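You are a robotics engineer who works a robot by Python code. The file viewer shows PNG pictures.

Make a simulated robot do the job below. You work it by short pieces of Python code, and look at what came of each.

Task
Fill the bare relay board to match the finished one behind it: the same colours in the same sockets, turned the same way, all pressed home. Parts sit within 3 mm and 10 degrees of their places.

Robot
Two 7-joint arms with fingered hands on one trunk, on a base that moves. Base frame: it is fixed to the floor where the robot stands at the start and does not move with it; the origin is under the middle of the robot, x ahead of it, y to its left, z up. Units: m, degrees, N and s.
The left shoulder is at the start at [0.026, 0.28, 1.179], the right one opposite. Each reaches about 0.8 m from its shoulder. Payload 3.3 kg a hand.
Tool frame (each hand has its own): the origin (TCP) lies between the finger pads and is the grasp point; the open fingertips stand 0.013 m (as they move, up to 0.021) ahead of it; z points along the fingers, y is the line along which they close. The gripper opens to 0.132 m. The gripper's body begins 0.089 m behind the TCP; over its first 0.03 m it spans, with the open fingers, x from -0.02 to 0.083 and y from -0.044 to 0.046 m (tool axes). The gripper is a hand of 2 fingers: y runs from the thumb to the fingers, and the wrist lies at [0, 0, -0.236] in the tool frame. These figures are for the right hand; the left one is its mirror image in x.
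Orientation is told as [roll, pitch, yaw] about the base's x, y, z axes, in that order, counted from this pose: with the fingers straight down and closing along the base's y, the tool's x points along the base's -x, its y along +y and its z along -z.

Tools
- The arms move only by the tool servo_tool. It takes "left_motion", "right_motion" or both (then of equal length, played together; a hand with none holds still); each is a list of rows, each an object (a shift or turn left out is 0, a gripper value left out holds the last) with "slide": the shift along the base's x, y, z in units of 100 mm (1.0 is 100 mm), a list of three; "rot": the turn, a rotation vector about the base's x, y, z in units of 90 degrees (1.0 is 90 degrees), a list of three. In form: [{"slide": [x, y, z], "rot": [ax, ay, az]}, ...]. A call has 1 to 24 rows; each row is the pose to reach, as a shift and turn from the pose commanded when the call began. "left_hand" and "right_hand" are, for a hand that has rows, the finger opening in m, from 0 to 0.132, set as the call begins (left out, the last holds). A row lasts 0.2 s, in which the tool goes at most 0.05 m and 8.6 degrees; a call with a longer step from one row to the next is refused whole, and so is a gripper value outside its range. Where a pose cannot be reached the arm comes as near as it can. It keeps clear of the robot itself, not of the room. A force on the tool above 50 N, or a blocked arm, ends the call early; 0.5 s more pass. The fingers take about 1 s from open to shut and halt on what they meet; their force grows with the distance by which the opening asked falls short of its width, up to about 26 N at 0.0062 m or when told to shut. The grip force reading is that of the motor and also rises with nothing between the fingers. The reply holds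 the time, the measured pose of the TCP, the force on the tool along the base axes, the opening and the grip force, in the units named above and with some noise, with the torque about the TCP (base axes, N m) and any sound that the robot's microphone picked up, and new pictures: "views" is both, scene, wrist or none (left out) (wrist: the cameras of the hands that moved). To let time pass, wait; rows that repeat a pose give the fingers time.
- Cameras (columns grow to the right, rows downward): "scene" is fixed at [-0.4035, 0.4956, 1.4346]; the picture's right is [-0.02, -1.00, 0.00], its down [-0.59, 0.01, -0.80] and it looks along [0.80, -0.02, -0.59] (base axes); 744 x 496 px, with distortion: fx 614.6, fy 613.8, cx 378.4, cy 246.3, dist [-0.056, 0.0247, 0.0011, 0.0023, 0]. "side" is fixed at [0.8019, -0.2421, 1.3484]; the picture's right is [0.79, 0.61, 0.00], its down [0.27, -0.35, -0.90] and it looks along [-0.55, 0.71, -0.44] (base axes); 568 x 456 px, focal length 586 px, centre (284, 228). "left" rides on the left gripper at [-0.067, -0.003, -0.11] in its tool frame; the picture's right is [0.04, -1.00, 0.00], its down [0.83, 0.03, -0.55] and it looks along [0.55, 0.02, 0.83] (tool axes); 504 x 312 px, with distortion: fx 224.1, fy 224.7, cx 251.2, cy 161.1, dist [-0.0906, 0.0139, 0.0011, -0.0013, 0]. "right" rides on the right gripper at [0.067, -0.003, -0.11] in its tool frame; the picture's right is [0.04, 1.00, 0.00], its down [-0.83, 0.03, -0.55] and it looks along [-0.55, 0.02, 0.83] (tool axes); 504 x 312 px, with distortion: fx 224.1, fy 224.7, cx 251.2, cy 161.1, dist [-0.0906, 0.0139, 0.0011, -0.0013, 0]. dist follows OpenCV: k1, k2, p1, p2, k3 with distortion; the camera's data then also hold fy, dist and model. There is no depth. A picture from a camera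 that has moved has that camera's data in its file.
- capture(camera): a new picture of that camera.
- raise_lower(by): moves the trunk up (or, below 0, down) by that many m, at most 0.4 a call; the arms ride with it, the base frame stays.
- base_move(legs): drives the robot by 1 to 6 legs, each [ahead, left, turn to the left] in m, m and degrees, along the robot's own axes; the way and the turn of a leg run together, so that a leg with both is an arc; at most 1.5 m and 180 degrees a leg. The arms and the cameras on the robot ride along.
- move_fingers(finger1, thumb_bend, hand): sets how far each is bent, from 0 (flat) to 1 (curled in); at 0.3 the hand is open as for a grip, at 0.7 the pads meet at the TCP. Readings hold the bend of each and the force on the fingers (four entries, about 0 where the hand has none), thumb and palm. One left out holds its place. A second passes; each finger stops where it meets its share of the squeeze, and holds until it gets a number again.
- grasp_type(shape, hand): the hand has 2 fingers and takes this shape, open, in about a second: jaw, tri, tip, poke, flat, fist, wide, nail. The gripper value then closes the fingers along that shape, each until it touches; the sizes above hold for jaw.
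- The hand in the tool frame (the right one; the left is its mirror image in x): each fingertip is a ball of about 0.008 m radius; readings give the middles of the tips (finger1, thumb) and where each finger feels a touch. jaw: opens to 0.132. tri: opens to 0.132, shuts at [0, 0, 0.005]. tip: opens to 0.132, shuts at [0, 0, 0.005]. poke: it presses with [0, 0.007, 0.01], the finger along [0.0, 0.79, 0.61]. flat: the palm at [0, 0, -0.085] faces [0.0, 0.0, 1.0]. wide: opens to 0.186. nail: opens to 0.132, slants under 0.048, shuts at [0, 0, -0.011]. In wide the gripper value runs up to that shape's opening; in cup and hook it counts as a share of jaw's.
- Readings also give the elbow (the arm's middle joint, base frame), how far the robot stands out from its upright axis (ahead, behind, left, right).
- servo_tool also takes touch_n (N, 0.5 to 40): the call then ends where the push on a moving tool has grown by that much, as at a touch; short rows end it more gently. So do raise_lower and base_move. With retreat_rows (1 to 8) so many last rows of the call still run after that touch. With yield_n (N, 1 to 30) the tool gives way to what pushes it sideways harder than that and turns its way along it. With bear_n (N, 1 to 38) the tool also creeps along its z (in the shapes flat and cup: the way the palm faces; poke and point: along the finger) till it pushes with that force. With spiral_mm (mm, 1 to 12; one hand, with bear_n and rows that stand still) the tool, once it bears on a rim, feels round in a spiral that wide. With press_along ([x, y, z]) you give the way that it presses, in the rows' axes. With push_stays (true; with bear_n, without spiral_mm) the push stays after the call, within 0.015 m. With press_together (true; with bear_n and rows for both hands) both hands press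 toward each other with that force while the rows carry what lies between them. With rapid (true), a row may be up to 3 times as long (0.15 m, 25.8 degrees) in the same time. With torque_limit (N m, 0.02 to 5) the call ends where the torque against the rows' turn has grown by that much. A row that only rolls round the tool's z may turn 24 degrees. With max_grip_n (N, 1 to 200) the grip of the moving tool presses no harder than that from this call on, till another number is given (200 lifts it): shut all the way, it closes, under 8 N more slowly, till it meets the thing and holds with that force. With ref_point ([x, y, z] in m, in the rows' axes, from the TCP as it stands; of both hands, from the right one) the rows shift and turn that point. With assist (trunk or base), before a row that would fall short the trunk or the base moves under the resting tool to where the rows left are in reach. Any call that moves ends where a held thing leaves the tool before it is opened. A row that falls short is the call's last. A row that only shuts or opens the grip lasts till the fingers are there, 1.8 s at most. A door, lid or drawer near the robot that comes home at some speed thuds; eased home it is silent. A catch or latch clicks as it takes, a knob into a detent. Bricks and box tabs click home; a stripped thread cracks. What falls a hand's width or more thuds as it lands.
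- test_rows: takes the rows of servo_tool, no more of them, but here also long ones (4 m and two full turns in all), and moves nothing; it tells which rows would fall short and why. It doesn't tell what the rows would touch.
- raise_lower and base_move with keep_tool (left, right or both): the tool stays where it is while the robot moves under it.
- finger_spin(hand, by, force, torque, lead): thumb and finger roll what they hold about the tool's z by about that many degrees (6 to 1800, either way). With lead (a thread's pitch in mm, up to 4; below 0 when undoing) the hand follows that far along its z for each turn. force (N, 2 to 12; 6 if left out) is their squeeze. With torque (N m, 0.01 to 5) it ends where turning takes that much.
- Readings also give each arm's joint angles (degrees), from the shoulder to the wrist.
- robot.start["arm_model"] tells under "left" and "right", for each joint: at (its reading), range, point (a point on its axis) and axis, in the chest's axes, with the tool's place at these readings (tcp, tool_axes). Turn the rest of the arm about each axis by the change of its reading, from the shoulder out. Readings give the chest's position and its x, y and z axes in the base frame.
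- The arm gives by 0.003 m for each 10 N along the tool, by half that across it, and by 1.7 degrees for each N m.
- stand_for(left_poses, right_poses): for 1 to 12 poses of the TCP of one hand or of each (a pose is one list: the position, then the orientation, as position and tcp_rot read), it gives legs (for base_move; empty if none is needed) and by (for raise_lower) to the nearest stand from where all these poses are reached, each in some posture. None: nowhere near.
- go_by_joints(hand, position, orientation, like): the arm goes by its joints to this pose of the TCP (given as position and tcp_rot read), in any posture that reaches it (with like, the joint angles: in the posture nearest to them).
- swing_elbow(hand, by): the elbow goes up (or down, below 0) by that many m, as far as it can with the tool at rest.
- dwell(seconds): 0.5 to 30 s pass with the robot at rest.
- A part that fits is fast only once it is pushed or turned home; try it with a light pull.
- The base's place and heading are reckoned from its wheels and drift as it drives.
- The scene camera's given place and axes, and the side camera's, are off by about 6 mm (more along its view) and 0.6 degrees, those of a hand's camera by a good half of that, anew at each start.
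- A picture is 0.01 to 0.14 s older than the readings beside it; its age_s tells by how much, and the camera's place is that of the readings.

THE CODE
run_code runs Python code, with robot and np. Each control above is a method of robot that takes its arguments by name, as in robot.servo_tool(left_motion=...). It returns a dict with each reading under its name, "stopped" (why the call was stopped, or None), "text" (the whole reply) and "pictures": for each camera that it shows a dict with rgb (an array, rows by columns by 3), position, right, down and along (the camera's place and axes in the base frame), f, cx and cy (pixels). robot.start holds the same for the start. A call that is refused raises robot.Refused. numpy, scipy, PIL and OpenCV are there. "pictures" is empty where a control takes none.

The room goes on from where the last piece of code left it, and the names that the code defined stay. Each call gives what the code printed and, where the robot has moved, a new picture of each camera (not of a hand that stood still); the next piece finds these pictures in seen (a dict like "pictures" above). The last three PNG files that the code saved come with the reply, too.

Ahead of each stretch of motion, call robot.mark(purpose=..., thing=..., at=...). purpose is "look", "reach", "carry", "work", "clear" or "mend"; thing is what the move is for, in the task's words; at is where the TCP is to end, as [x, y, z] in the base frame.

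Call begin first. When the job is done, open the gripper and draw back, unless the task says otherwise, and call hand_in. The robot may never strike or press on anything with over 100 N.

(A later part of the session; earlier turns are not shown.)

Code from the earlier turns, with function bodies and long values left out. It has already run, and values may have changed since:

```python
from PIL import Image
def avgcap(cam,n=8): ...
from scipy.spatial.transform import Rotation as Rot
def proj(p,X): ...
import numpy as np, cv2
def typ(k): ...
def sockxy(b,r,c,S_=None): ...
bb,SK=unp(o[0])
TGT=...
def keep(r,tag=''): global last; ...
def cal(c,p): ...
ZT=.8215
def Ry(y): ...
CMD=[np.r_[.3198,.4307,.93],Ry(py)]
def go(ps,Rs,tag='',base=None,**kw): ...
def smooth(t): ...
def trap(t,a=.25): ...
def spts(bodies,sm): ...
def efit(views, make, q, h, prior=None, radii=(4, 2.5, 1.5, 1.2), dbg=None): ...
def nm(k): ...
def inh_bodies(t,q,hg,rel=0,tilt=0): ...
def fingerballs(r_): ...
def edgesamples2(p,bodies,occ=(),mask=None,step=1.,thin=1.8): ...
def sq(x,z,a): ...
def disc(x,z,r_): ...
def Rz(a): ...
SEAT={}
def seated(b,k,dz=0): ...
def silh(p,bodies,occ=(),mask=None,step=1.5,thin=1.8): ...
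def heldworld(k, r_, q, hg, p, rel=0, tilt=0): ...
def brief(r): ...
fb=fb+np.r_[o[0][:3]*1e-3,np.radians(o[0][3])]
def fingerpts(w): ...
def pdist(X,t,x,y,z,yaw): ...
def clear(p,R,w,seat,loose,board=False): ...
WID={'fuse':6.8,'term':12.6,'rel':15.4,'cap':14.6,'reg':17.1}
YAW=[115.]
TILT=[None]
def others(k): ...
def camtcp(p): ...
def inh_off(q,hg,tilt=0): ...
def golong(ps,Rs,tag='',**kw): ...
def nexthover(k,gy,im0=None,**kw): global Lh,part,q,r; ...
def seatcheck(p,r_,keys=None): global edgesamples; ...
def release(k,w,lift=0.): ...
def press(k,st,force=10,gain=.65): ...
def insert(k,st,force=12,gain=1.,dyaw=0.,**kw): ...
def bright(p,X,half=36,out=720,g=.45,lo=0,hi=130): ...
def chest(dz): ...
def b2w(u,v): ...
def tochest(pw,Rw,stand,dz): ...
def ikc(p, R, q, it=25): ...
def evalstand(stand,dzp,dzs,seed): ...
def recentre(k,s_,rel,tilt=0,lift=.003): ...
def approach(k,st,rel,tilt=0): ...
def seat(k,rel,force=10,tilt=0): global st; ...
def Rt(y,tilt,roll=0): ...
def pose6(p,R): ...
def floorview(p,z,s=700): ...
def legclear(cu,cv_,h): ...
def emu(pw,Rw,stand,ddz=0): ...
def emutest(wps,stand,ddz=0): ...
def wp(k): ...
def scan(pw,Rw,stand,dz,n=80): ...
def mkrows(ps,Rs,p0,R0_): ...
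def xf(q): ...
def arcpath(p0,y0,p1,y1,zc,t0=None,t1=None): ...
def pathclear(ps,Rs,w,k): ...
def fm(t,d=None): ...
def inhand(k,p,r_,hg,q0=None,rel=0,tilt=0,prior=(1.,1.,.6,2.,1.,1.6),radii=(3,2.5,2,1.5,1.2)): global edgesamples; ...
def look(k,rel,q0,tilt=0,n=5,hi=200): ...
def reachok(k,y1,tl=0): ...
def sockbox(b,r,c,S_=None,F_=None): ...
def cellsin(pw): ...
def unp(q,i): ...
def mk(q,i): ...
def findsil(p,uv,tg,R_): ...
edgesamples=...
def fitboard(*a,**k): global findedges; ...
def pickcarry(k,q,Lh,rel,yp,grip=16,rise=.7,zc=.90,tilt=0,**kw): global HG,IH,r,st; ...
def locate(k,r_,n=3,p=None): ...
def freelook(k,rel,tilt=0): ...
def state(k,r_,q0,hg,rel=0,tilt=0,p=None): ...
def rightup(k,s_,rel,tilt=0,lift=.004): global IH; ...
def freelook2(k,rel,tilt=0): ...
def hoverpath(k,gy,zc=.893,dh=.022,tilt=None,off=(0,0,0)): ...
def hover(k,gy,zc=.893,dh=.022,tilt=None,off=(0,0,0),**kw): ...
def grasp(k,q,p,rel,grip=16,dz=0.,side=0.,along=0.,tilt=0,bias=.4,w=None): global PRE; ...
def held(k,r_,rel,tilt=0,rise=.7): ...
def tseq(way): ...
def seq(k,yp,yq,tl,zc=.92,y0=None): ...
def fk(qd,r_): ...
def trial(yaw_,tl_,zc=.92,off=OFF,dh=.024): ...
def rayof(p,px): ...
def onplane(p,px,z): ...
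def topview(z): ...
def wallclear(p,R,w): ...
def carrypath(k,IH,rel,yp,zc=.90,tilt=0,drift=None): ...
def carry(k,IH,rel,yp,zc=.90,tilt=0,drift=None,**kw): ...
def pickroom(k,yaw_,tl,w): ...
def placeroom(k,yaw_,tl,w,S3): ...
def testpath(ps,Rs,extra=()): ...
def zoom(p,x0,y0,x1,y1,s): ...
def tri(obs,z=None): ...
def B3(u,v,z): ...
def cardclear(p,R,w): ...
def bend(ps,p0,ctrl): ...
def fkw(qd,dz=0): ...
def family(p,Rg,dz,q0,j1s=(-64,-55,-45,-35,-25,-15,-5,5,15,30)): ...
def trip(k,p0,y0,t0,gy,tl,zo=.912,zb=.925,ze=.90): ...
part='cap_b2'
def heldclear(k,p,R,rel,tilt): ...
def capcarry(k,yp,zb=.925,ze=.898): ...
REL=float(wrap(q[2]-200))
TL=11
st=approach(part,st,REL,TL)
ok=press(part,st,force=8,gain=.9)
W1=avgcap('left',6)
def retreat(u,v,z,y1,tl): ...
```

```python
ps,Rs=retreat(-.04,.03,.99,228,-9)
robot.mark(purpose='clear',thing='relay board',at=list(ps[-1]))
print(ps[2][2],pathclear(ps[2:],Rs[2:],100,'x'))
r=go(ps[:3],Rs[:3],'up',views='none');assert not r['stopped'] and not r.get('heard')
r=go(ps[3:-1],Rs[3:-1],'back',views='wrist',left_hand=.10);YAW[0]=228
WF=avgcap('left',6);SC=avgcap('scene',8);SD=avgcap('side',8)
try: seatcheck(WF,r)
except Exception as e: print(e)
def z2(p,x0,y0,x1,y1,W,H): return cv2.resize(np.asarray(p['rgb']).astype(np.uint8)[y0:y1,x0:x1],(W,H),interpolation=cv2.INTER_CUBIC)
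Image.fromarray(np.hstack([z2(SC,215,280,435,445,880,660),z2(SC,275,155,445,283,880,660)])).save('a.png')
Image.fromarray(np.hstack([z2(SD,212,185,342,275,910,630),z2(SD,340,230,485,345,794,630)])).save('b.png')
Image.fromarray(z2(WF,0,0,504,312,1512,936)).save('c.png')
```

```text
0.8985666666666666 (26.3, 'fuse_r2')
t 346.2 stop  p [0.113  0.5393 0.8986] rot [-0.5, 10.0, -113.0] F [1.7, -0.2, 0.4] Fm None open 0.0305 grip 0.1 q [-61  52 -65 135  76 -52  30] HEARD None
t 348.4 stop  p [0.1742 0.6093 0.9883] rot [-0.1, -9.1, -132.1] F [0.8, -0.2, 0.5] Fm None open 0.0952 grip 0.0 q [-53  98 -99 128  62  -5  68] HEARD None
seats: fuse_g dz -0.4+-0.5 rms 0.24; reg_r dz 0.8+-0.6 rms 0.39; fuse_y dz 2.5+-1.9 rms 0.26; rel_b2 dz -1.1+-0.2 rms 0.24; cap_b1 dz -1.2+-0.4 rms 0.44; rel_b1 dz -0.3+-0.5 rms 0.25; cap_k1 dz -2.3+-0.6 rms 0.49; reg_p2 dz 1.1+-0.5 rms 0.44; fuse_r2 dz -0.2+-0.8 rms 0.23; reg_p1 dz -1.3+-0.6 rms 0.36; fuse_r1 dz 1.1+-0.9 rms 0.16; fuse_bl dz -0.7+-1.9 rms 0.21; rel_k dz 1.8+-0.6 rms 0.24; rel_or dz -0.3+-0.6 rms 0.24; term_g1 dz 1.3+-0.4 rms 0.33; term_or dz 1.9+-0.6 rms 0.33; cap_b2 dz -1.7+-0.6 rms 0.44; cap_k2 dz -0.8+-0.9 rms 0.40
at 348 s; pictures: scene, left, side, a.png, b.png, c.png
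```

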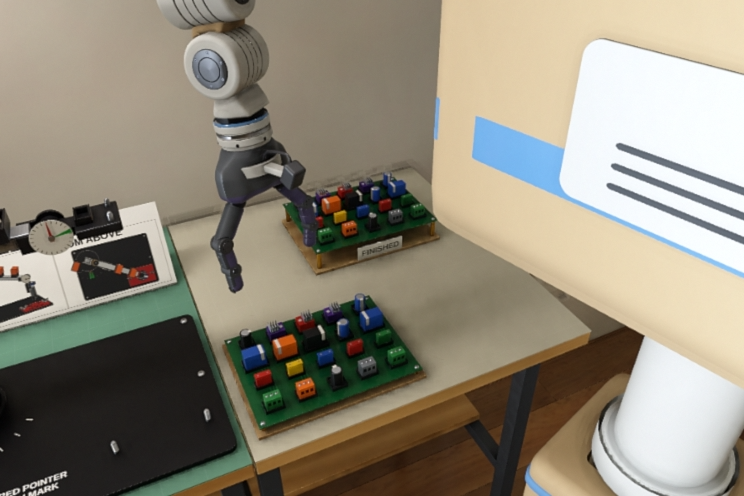

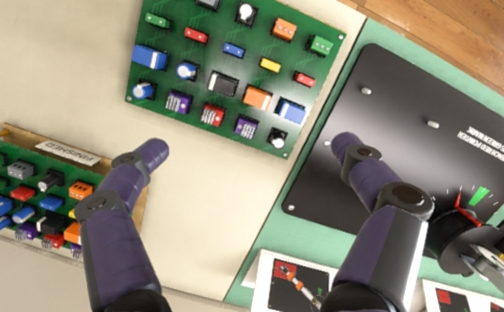

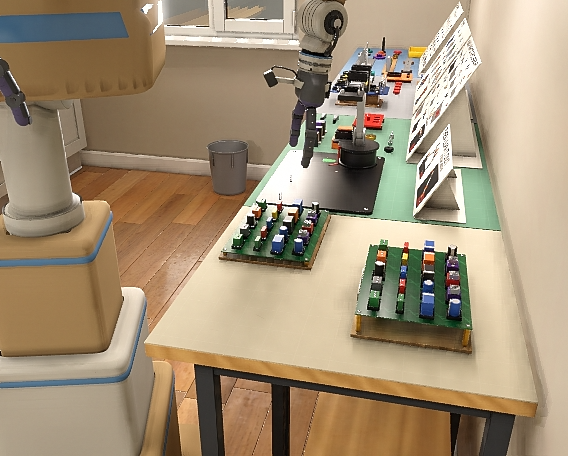

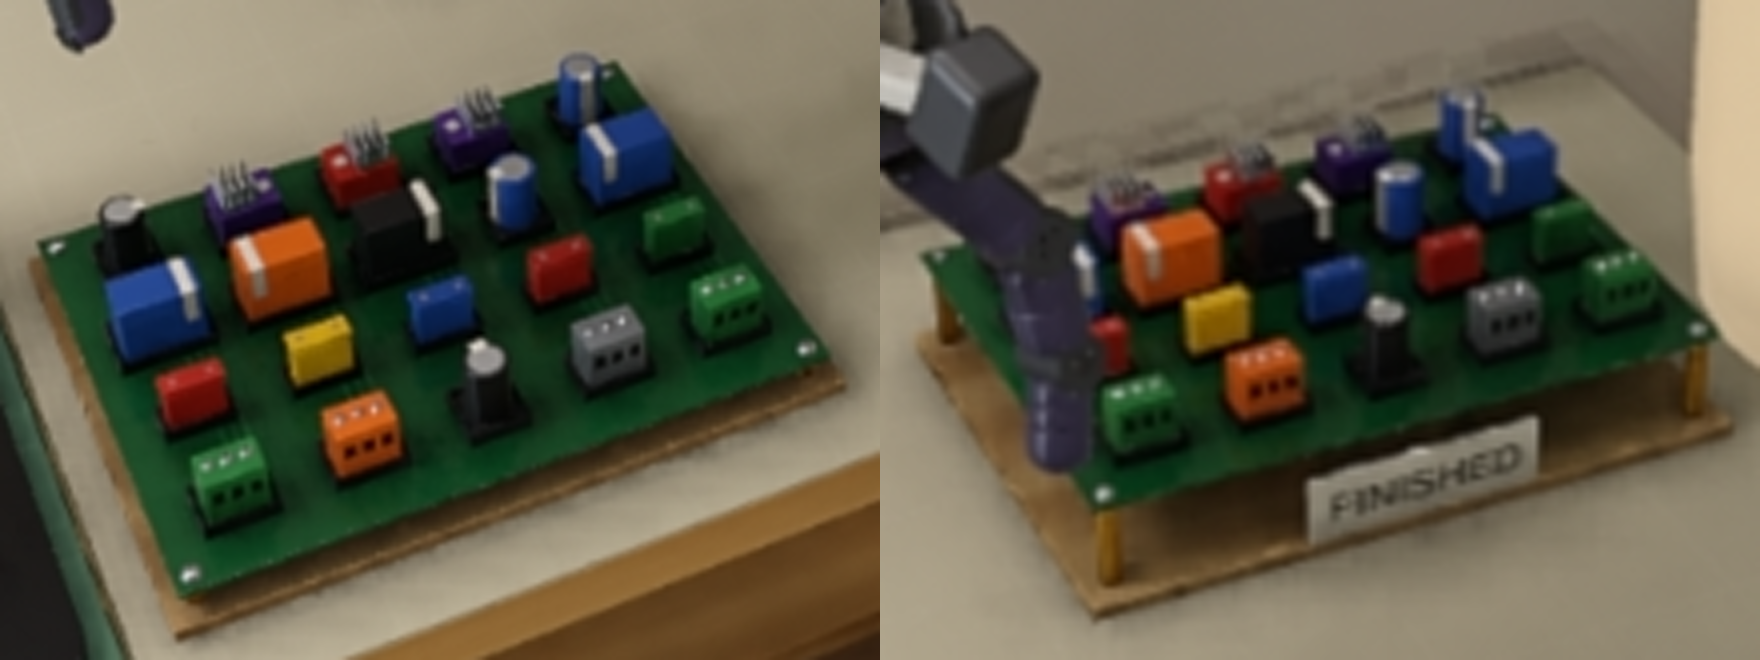

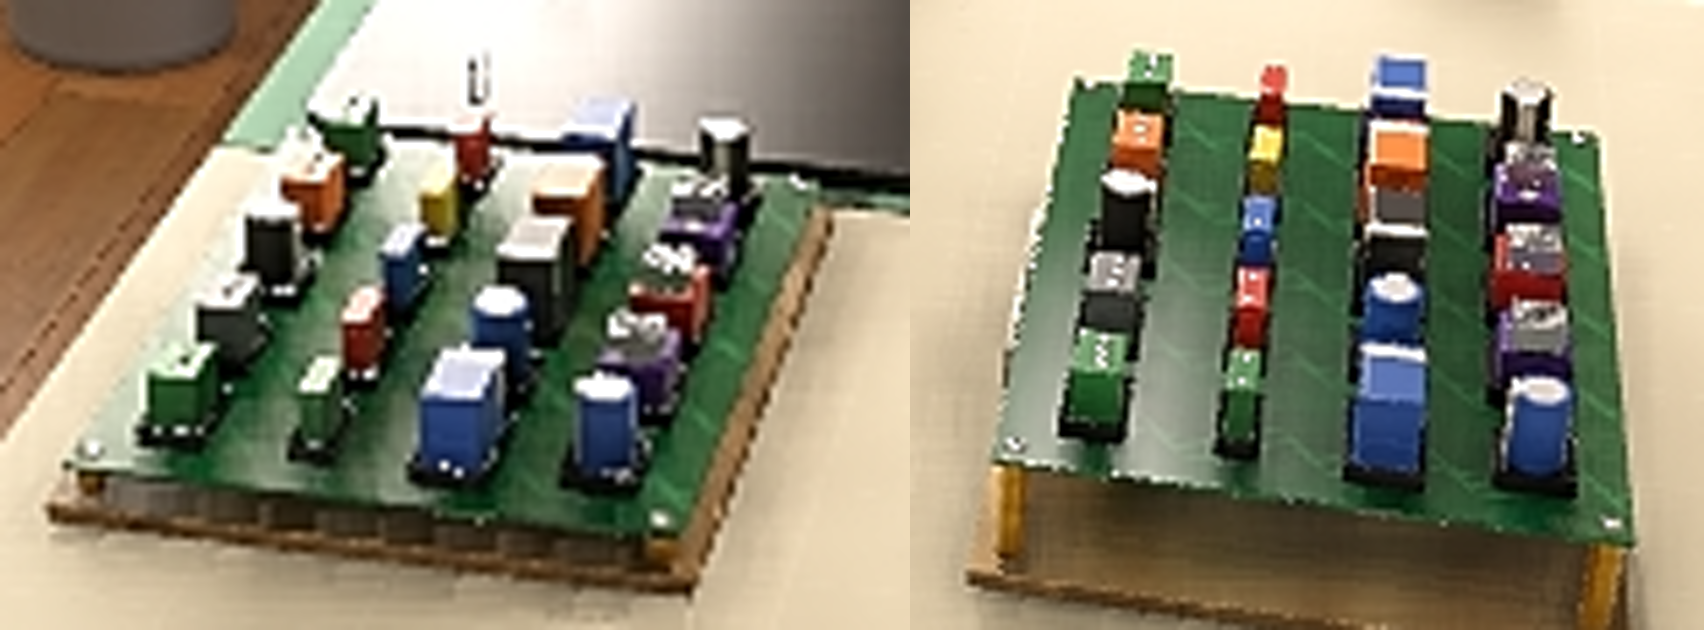

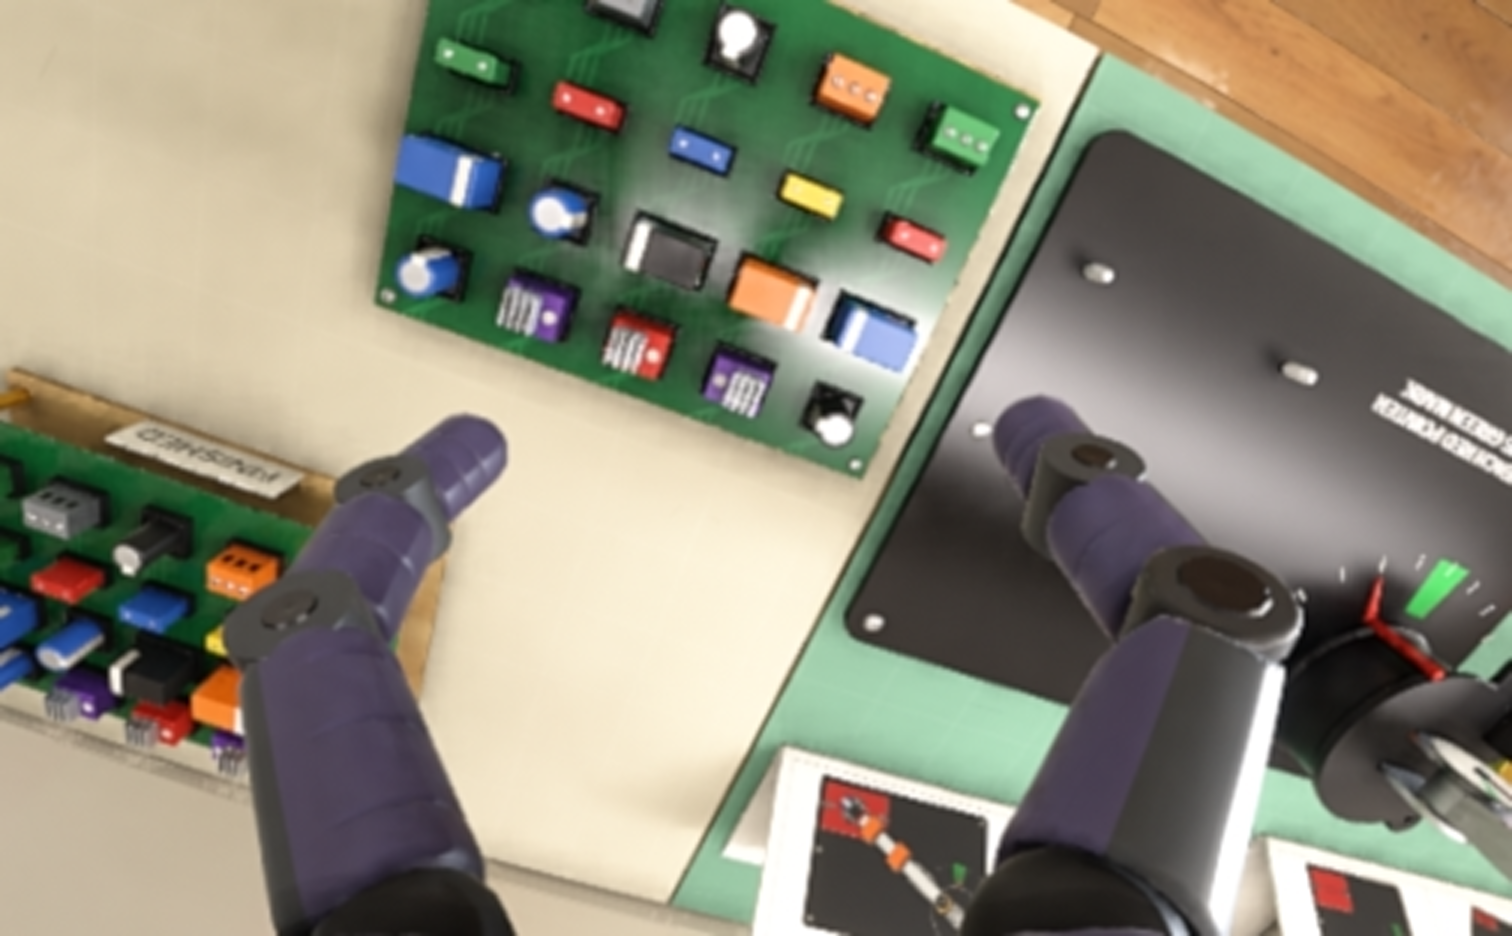

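```python
def heights(pw,b1,m,keys):
    global edgesamples
    out={}
    for k in keys:
        uv=proj(pw,[*sockxy(b1,*TGT[k][:2]),b1[2]+.012])[0];H_,W_=np.asarray(pw['rgb']).shape[:2]
        if not(10<uv[0]<W_-10 and 10<uv[1]<H_-10): continue
        occ=[b for kk in TGT if kk!=k for b in seated(b1,kk,.0005)]
        def mk(q,i):
            B=seated(b1,k,q[0]*1e-3)
            if typ(k)=='cap': B=B[1:]
            if typ(k)=='reg': B=B[:2]
            V,F=B[0];V=V.copy();V[V[:,2]<b1[2]+.005,2]=b1[2]+.006;return [(V,F)]+B[1:]
        def es(p,b,occ=(),mask=None):
            sm=edgesamples2(p,b,occ,mask)
            return sm[spts(b,sm)[:,2]>b1[2]+.012] if len(sm) else sm
        edgesamples=es
        try: f=efit([(pw,m,occ)],mk,[.5],[.1],[3],(2.5,2,1.5))
        except Exception as e: continue
        finally: edgesamples=edgesamples2
        if f[2]>6: out[k]=float(f[0][0])
    return out
for cam_,P_ in(('scene',SC),('side',SD)):
    pw=cal(cam_,P_)
    hb_,hf_=heights(pw,bb,None,TGT),heights(pw,fb,None,TGT)
    for nme,h_ in(('filled',hb_),('finished',hf_)):
        print(cam_,nme,{t_:[round(v_,1) for k_,v_ in h_.items() if typ(k_)==t_] for t_ in WID})
```

```text
scene filled {'fuse': [3.9, 3.5, 3.2, 1.5, 3.0], 'term': [2.3, 2.0, 1.4, 1.3], 'rel': [1.6, 1.4, 1.0, 0.7], 'cap': [1.9, 1.6, 2.5, 1.3], 'reg': [0.6, 0.9, 0.5]}
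scene finished {'fuse': [3.3, 2.7, 2.3, 2.8], 'term': [0.8, 1.0, 0.9, 3.4], 'rel': [0.0, 0.5, -0.4, -0.7], 'cap': [1.6, 3.0, 1.2], 'reg': [0.6, 0.6, -0.5]}
side filled {'fuse': [2.3, 1.5, 2.2, 1.6, 1.9], 'term': [0.0, -0.0, 0.4, 0.2], 'rel': [-1.2, 0.2, -0.9, -0.0], 'cap': [-0.5, -0.2, 0.0, -0.0], 'reg': [-0.5, -2.1, -0.8]}
side finished {'fuse': [0.5, 0.3, 0.6, 0.3, 0.3], 'term': [-1.5, -1.4, -1.6, -2.2], 'rel': [-2.4, -2.4, -2.1, -3.1], 'cap': [-2.4, -3.3, -2.1, -2.4], 'reg': [0.6, 1.2, 0.7]}
at 348 s; pictures: none, as the robot has not moved
```

Request:
hand_in()

```text
Handed in.
```

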